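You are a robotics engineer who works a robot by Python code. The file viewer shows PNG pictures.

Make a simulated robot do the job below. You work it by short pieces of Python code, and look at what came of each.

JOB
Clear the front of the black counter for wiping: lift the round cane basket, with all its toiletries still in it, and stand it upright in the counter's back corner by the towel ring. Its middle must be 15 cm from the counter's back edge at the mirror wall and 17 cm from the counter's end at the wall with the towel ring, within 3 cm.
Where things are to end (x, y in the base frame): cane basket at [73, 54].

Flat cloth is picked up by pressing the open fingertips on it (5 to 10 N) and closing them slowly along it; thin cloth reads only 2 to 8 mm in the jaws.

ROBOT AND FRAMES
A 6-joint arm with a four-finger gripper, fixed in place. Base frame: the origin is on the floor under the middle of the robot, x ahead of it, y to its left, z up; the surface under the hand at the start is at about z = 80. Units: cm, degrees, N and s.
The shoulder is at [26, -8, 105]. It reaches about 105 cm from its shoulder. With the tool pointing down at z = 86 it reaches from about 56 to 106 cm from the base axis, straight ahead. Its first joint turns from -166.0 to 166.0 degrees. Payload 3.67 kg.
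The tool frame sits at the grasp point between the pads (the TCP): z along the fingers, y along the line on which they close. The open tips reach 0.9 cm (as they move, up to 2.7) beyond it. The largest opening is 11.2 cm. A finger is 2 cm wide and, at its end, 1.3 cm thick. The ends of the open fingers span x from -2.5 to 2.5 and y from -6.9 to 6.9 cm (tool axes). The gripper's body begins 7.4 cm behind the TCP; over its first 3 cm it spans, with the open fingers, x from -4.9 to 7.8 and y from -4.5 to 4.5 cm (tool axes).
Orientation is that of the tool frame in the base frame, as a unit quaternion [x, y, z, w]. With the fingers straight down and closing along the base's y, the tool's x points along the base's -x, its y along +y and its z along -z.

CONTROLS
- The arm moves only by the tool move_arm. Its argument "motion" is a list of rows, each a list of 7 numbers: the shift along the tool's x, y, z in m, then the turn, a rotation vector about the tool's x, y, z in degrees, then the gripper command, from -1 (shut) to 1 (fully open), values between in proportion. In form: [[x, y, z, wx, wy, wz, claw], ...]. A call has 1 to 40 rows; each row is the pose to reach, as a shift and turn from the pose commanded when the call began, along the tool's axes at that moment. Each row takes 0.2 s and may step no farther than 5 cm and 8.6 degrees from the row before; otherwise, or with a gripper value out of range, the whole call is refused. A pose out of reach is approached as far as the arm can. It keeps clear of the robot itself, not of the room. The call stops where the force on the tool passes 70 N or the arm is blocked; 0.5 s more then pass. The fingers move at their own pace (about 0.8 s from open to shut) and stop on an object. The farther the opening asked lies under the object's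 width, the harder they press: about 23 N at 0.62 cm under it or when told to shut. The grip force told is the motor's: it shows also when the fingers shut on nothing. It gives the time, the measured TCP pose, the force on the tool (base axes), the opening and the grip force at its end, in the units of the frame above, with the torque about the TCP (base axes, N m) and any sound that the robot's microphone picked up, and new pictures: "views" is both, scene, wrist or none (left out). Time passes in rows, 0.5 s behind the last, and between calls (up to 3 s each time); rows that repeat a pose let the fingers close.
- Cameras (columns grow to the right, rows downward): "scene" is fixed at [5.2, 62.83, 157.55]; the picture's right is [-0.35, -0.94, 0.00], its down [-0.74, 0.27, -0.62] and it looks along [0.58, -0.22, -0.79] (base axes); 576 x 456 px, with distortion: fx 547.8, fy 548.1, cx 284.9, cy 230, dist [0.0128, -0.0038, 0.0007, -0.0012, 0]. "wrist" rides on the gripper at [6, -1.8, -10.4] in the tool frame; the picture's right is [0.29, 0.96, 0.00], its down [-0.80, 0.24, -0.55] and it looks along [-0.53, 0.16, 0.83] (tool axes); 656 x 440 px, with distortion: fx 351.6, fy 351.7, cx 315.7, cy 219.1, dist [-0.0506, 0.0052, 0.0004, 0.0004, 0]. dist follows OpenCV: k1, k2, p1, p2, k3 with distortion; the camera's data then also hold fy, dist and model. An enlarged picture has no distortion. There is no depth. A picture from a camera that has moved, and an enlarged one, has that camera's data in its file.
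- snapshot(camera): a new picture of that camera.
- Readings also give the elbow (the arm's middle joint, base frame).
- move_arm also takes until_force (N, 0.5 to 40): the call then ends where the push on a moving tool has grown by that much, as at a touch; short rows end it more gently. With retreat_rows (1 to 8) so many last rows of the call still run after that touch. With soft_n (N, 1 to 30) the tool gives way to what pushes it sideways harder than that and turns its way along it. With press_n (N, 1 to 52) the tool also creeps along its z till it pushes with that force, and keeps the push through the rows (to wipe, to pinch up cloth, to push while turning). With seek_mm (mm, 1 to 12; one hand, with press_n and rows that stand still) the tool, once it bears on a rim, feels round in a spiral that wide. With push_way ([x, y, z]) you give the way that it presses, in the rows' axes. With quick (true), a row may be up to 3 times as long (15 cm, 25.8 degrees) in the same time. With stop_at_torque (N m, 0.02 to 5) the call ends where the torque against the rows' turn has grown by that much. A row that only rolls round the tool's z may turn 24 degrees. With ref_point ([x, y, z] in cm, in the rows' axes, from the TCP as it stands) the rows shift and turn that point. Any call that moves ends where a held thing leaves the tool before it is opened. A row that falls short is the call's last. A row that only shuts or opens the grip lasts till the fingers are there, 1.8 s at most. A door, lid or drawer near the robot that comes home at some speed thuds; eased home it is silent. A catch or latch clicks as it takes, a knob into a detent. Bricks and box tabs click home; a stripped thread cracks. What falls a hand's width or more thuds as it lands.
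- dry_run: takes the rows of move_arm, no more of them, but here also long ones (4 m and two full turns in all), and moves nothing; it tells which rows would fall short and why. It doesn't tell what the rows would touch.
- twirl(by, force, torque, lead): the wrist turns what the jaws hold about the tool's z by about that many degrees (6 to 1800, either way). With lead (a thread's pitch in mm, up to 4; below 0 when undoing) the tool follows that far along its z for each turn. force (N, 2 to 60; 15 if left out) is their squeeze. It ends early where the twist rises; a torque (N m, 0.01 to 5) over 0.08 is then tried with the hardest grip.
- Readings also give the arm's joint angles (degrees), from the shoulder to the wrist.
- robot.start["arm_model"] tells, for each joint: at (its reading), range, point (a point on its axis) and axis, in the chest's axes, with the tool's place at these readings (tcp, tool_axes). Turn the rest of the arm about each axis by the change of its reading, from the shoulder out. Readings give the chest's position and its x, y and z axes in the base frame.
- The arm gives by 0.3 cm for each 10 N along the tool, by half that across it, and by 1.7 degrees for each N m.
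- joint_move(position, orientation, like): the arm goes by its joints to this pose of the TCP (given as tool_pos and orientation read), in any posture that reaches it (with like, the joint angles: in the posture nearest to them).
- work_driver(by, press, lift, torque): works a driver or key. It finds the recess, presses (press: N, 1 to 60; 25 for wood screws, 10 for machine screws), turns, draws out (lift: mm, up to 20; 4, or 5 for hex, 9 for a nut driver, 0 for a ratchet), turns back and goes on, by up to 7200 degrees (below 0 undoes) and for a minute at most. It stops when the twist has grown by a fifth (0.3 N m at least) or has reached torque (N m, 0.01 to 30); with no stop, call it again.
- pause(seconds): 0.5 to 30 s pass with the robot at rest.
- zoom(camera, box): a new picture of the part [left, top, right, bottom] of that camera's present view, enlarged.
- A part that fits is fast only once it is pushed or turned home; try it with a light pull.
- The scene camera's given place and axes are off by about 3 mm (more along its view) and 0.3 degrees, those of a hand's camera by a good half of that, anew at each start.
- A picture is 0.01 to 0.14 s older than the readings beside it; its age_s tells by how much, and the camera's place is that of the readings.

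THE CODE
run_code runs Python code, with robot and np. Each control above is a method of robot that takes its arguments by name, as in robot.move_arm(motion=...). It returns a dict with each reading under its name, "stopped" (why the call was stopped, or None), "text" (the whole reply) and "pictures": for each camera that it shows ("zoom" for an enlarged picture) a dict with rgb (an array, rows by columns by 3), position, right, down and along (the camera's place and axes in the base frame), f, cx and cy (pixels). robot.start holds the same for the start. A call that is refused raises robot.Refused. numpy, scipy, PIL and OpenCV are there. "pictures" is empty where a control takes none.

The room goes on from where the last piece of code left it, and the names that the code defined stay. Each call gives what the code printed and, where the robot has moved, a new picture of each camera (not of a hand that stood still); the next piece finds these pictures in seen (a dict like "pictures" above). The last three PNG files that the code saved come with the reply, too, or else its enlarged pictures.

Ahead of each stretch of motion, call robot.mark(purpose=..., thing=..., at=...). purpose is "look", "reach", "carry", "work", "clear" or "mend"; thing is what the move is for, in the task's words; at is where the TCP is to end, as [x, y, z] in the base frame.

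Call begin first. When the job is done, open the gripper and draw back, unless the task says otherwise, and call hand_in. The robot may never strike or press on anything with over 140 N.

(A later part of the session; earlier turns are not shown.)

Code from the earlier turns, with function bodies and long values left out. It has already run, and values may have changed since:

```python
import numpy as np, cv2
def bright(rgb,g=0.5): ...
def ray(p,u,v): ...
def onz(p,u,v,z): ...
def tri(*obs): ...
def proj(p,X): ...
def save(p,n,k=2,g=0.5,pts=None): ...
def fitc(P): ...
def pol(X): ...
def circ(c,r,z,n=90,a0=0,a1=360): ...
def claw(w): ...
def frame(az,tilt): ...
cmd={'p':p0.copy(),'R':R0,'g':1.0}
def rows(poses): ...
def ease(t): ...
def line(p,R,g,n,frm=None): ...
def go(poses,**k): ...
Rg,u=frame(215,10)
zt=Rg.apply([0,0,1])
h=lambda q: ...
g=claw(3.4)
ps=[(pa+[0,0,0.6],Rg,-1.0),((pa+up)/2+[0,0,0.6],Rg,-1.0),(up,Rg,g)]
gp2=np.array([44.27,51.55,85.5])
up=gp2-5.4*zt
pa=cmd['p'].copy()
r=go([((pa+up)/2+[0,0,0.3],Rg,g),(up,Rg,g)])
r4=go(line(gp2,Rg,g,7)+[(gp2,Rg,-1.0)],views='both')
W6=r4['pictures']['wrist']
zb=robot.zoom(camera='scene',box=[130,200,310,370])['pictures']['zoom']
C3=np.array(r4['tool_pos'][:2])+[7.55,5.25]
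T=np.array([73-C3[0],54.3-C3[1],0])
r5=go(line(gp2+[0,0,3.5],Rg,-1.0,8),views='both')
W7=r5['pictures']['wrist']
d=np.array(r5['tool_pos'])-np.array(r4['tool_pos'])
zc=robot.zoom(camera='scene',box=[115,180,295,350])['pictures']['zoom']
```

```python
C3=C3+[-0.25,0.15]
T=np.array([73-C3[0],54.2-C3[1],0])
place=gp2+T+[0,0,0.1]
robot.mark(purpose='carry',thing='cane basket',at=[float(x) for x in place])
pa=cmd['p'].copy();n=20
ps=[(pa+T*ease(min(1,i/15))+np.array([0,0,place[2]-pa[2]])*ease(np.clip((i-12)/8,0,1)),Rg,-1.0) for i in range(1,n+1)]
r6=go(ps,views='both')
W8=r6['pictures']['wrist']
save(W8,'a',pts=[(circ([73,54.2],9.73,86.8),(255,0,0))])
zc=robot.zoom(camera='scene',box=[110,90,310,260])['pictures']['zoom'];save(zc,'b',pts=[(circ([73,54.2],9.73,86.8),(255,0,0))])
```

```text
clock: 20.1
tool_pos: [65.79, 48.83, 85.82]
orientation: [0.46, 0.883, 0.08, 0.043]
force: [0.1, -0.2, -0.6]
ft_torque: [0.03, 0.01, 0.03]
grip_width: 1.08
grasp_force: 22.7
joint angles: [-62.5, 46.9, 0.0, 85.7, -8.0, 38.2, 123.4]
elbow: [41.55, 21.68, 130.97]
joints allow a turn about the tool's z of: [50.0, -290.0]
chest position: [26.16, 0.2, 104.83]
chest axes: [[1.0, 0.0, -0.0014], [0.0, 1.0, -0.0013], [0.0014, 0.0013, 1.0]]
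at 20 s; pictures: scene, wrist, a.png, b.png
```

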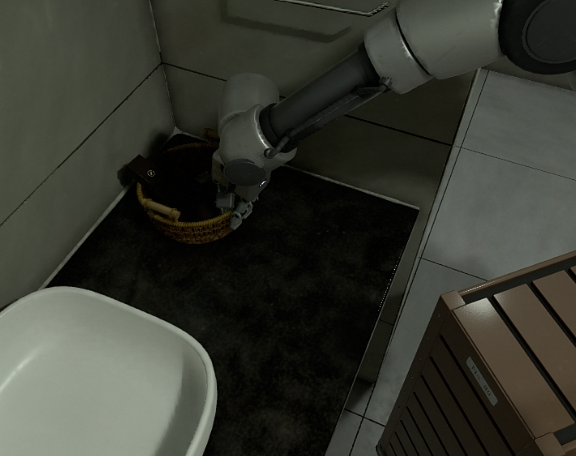

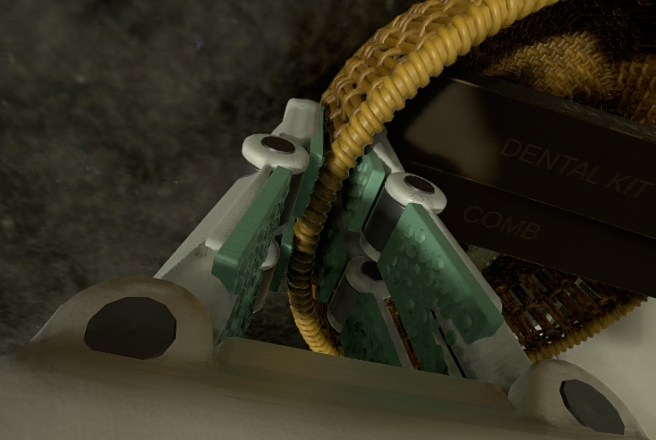

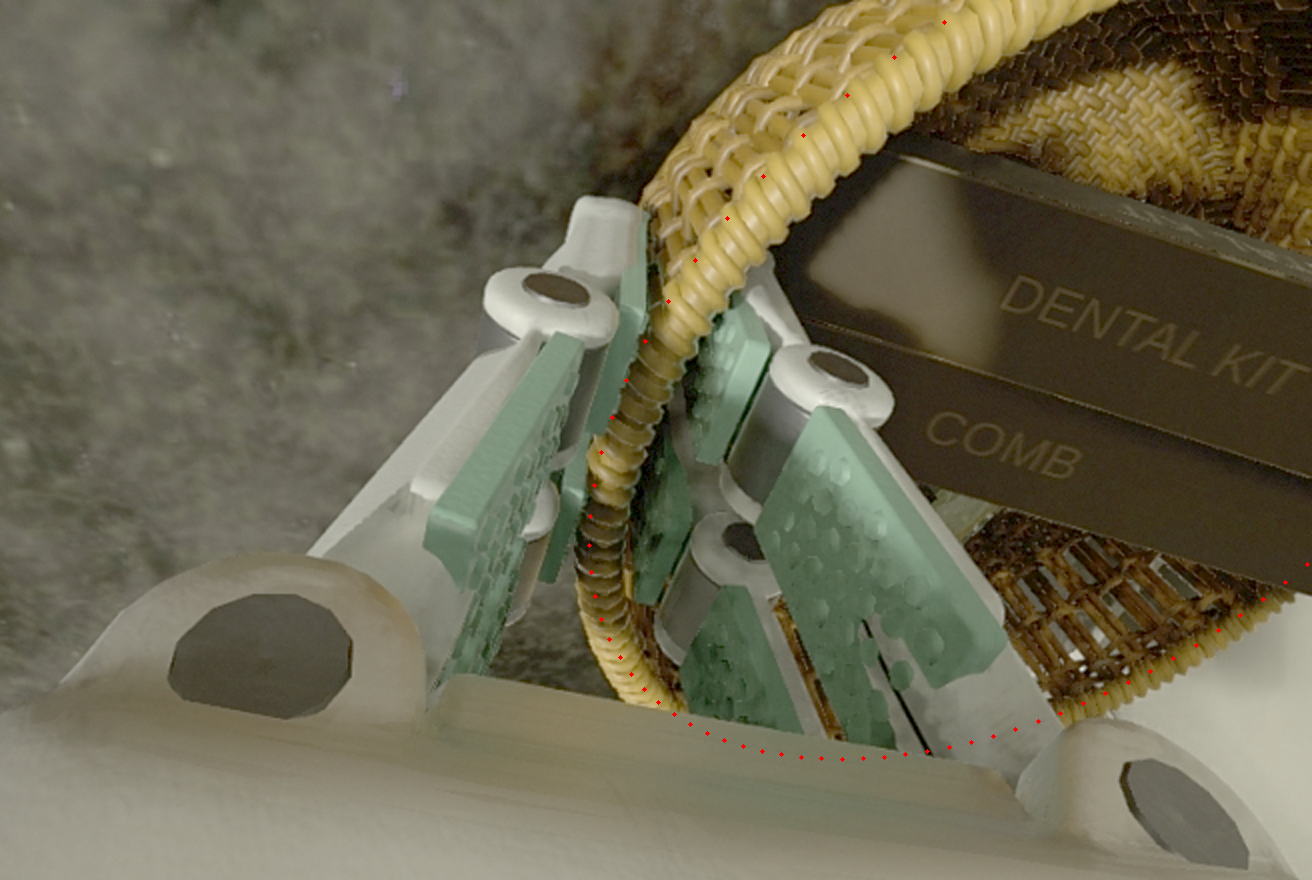

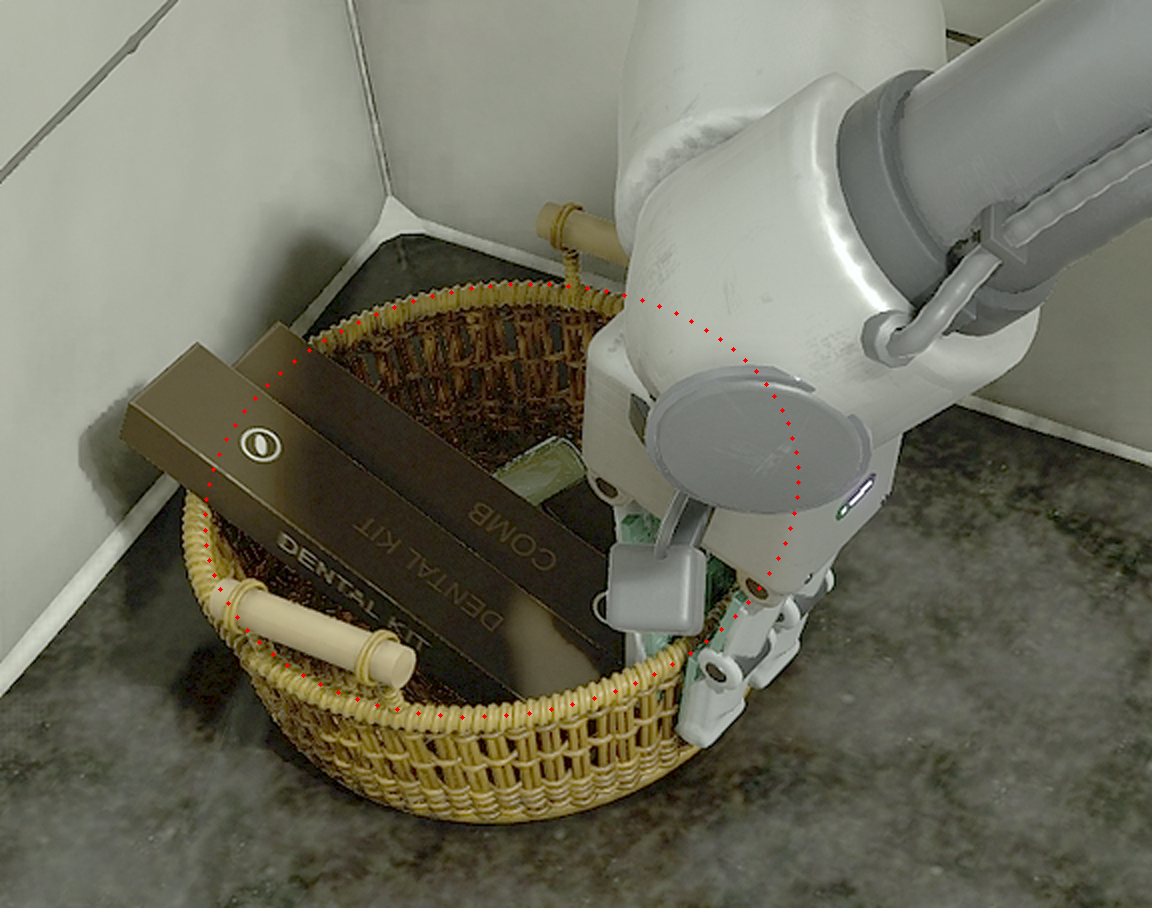

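```python
end=np.array([52.,46.,106.])
robot.mark(purpose='clear',thing='cane basket',at=[float(x) for x in end])
pa=cmd['p']-[0,0,0.1]
r=go([(pa,Rg,g)])
assert r['grip_width']>2.8 and not r['stopped']
b1=pa-15*zt;n=12;ps=[]
for i in range(1,n+1):
    t=ease(i/n);p=(1-t)**3*pa+3*t*(1-t)**2*(pa-9*zt)+3*t*t*(1-t)*(pa-17*zt)+t**3*end
    ps.append((p,Rg,g+(1-g)*float(np.clip((i-6)/5,0,1))))
r7=go(ps,views='both')
W9=r7['pictures']['wrist']
save(W9,'a',pts=[(circ([73,54],9.73,86.8),(255,0,0))])
ze=robot.zoom(camera='scene',box=[110,90,310,260])['pictures']['zoom'];save(ze,'b',pts=[(circ([73,54],9.73,86.8),(255,0,0))])
```

```text
clock: 20.9
tool_pos: [65.71, 48.92, 85.65]
orientation: [0.461, 0.883, 0.08, 0.039]
force: [0.5, -0.8, 0.0]
ft_torque: [0.02, 0.02, 0.01]
grip_width: 3.42
grasp_force: 0.1
joint angles: [-62.4, 47.2, 0.0, 85.3, -7.2, 38.4, 122.7]
elbow: [41.7, 22.02, 131.06]
joints allow a turn about the tool's z of: [50.0, -290.0]
chest position: [26.16, 0.21, 104.83]
chest axes: [[1.0, 0.0, -0.0014], [0.0, 1.0, -0.0013], [0.0014, 0.0013, 1.0]]
clock: 23.7
tool_pos: [51.97, 46.04, 106.12]
orientation: [0.46, 0.883, 0.081, 0.041]
force: [0.2, 0.4, -0.9]
ft_torque: [-0.02, -0.03, 0.0]
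grip_width: 11.2
grasp_force: 0.0
joint angles: [-73.5, 22.7, 0.0, 95.0, -8.0, 54.3, 132.7]
elbow: [31.68, 11.12, 142.57]
joints allow a turn about the tool's z of: [40.0, -300.0]
chest position: [26.14, 0.17, 104.83]
chest axes: [[1.0, -0.0001, -0.0012], [0.0001, 1.0, -0.0009], [0.0012, 0.0009, 1.0]]
at 24 s; pictures: scene, wrist, a.png, b.png
```

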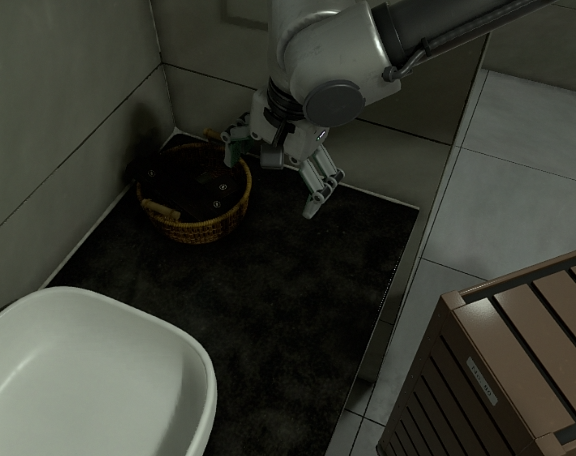

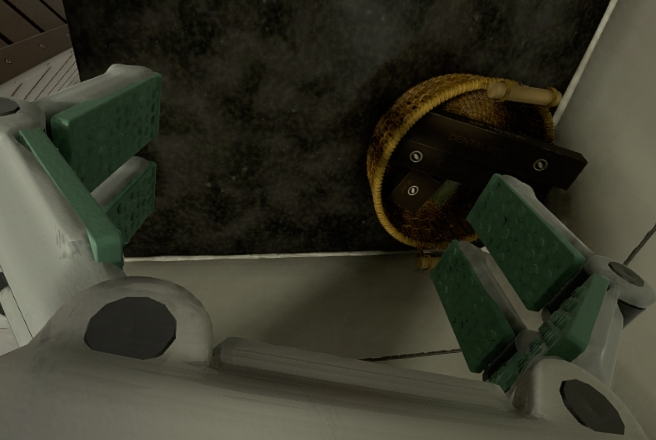

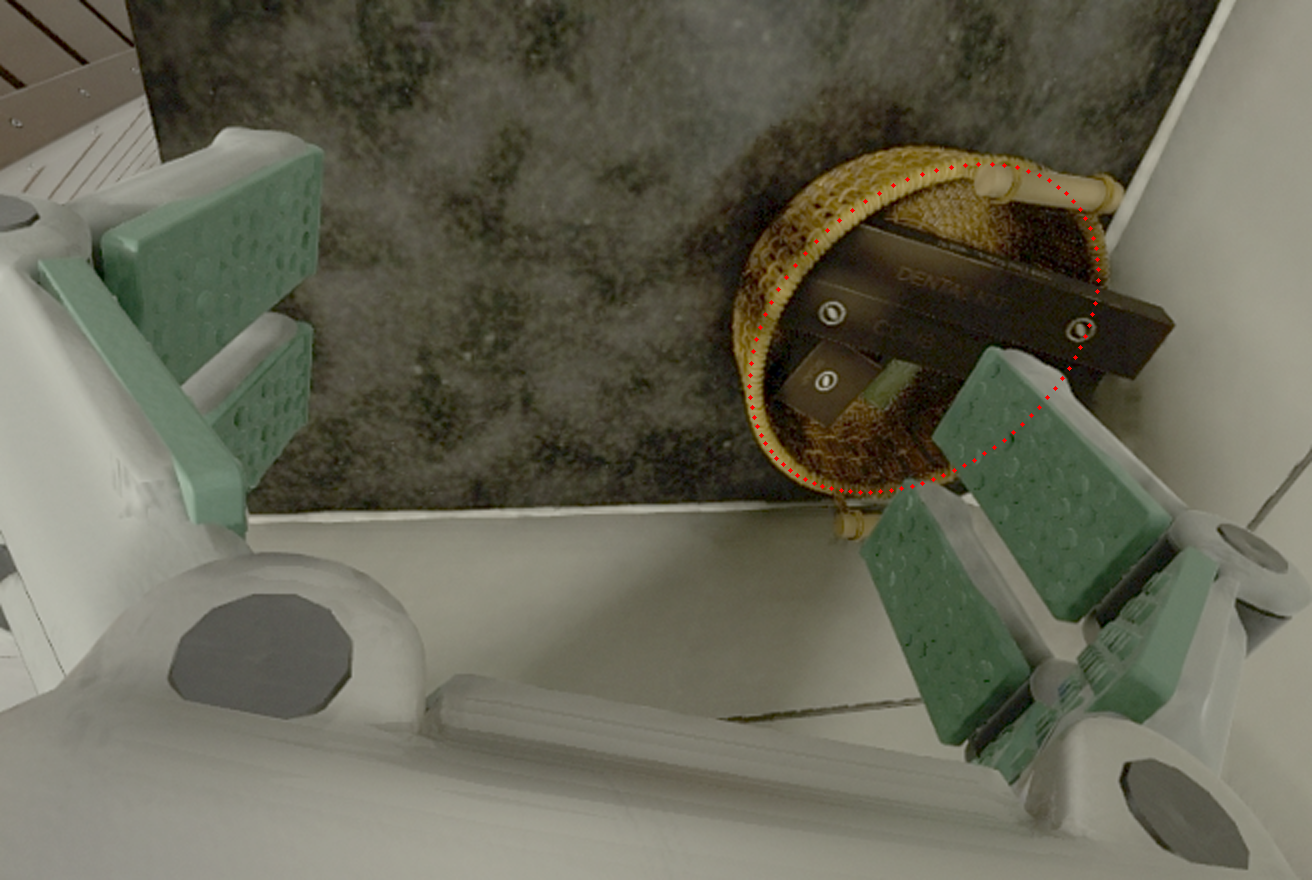

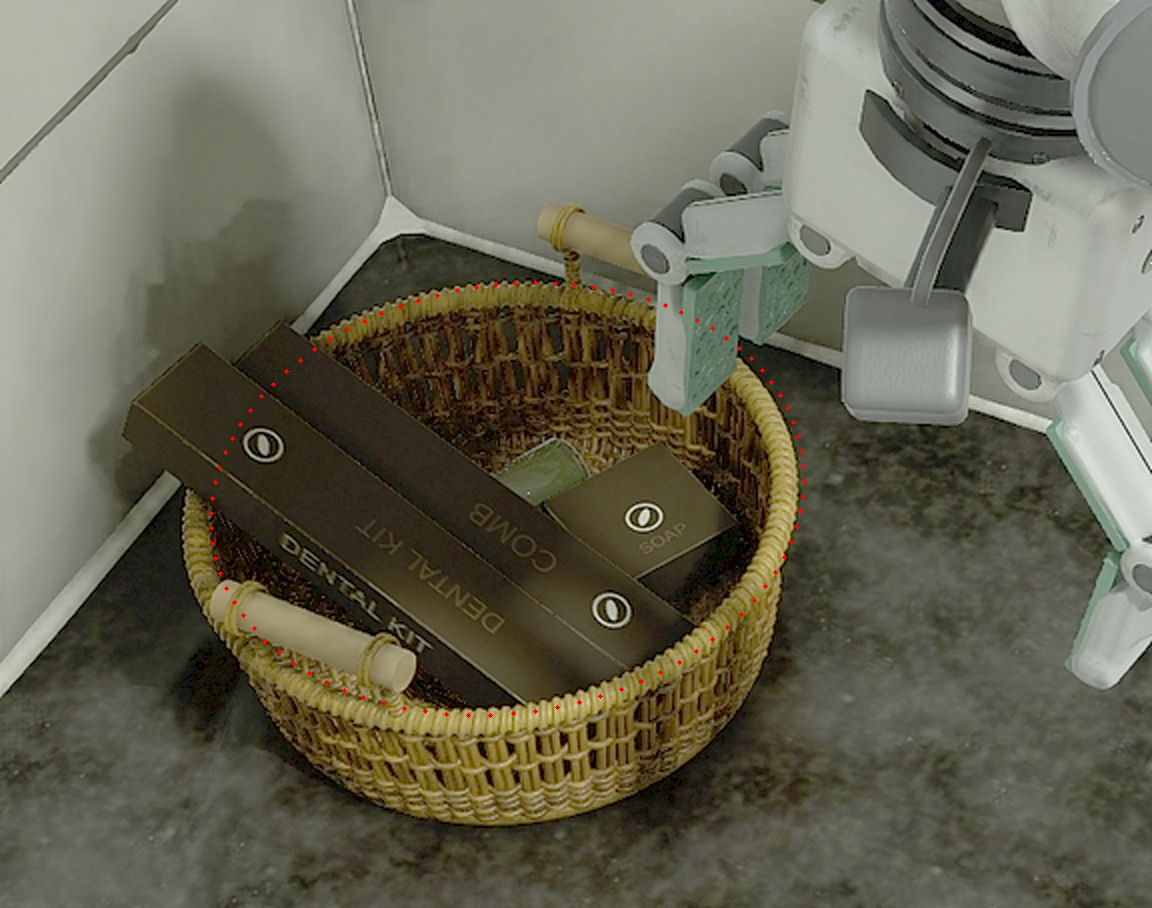

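```python
pts=[(340,335),(420,305),(520,293),(620,305),(745,380),(780,450),(780,530),(745,600),(670,668),(570,708),(470,722),(350,708),(270,668),(197,540)]
c,e=fitc(np.array([onz(ze,*h(q),86.8) for q in pts]));print(c,e)
def dist(P,a,b):
    A=onz(P,*h(a),80)[:2];B=onz(P,*h(b),80)[:2];t=(B-A)/np.linalg.norm(B-A);v=c[:2]-A;return round(abs(t[0]*v[1]-t[1]*v[0]),1)
print('scene back',dist(ze,(5,680),(350,265)),'end',dist(ze,(450,235),(1030,418)))
print('wrist back',dist(W9,(1228,5),(1115,235)),'end',dist(W9,(260,520),(800,503)))
```

```text
[72.76 54.6   9.65] 0.039
scene back 15.0 end 16.6
wrist back 15.3 end 17.1
at 24 s; pictures: none, as the robot has not moved
```

Request:
hand_in()

```text
Handed in.
```

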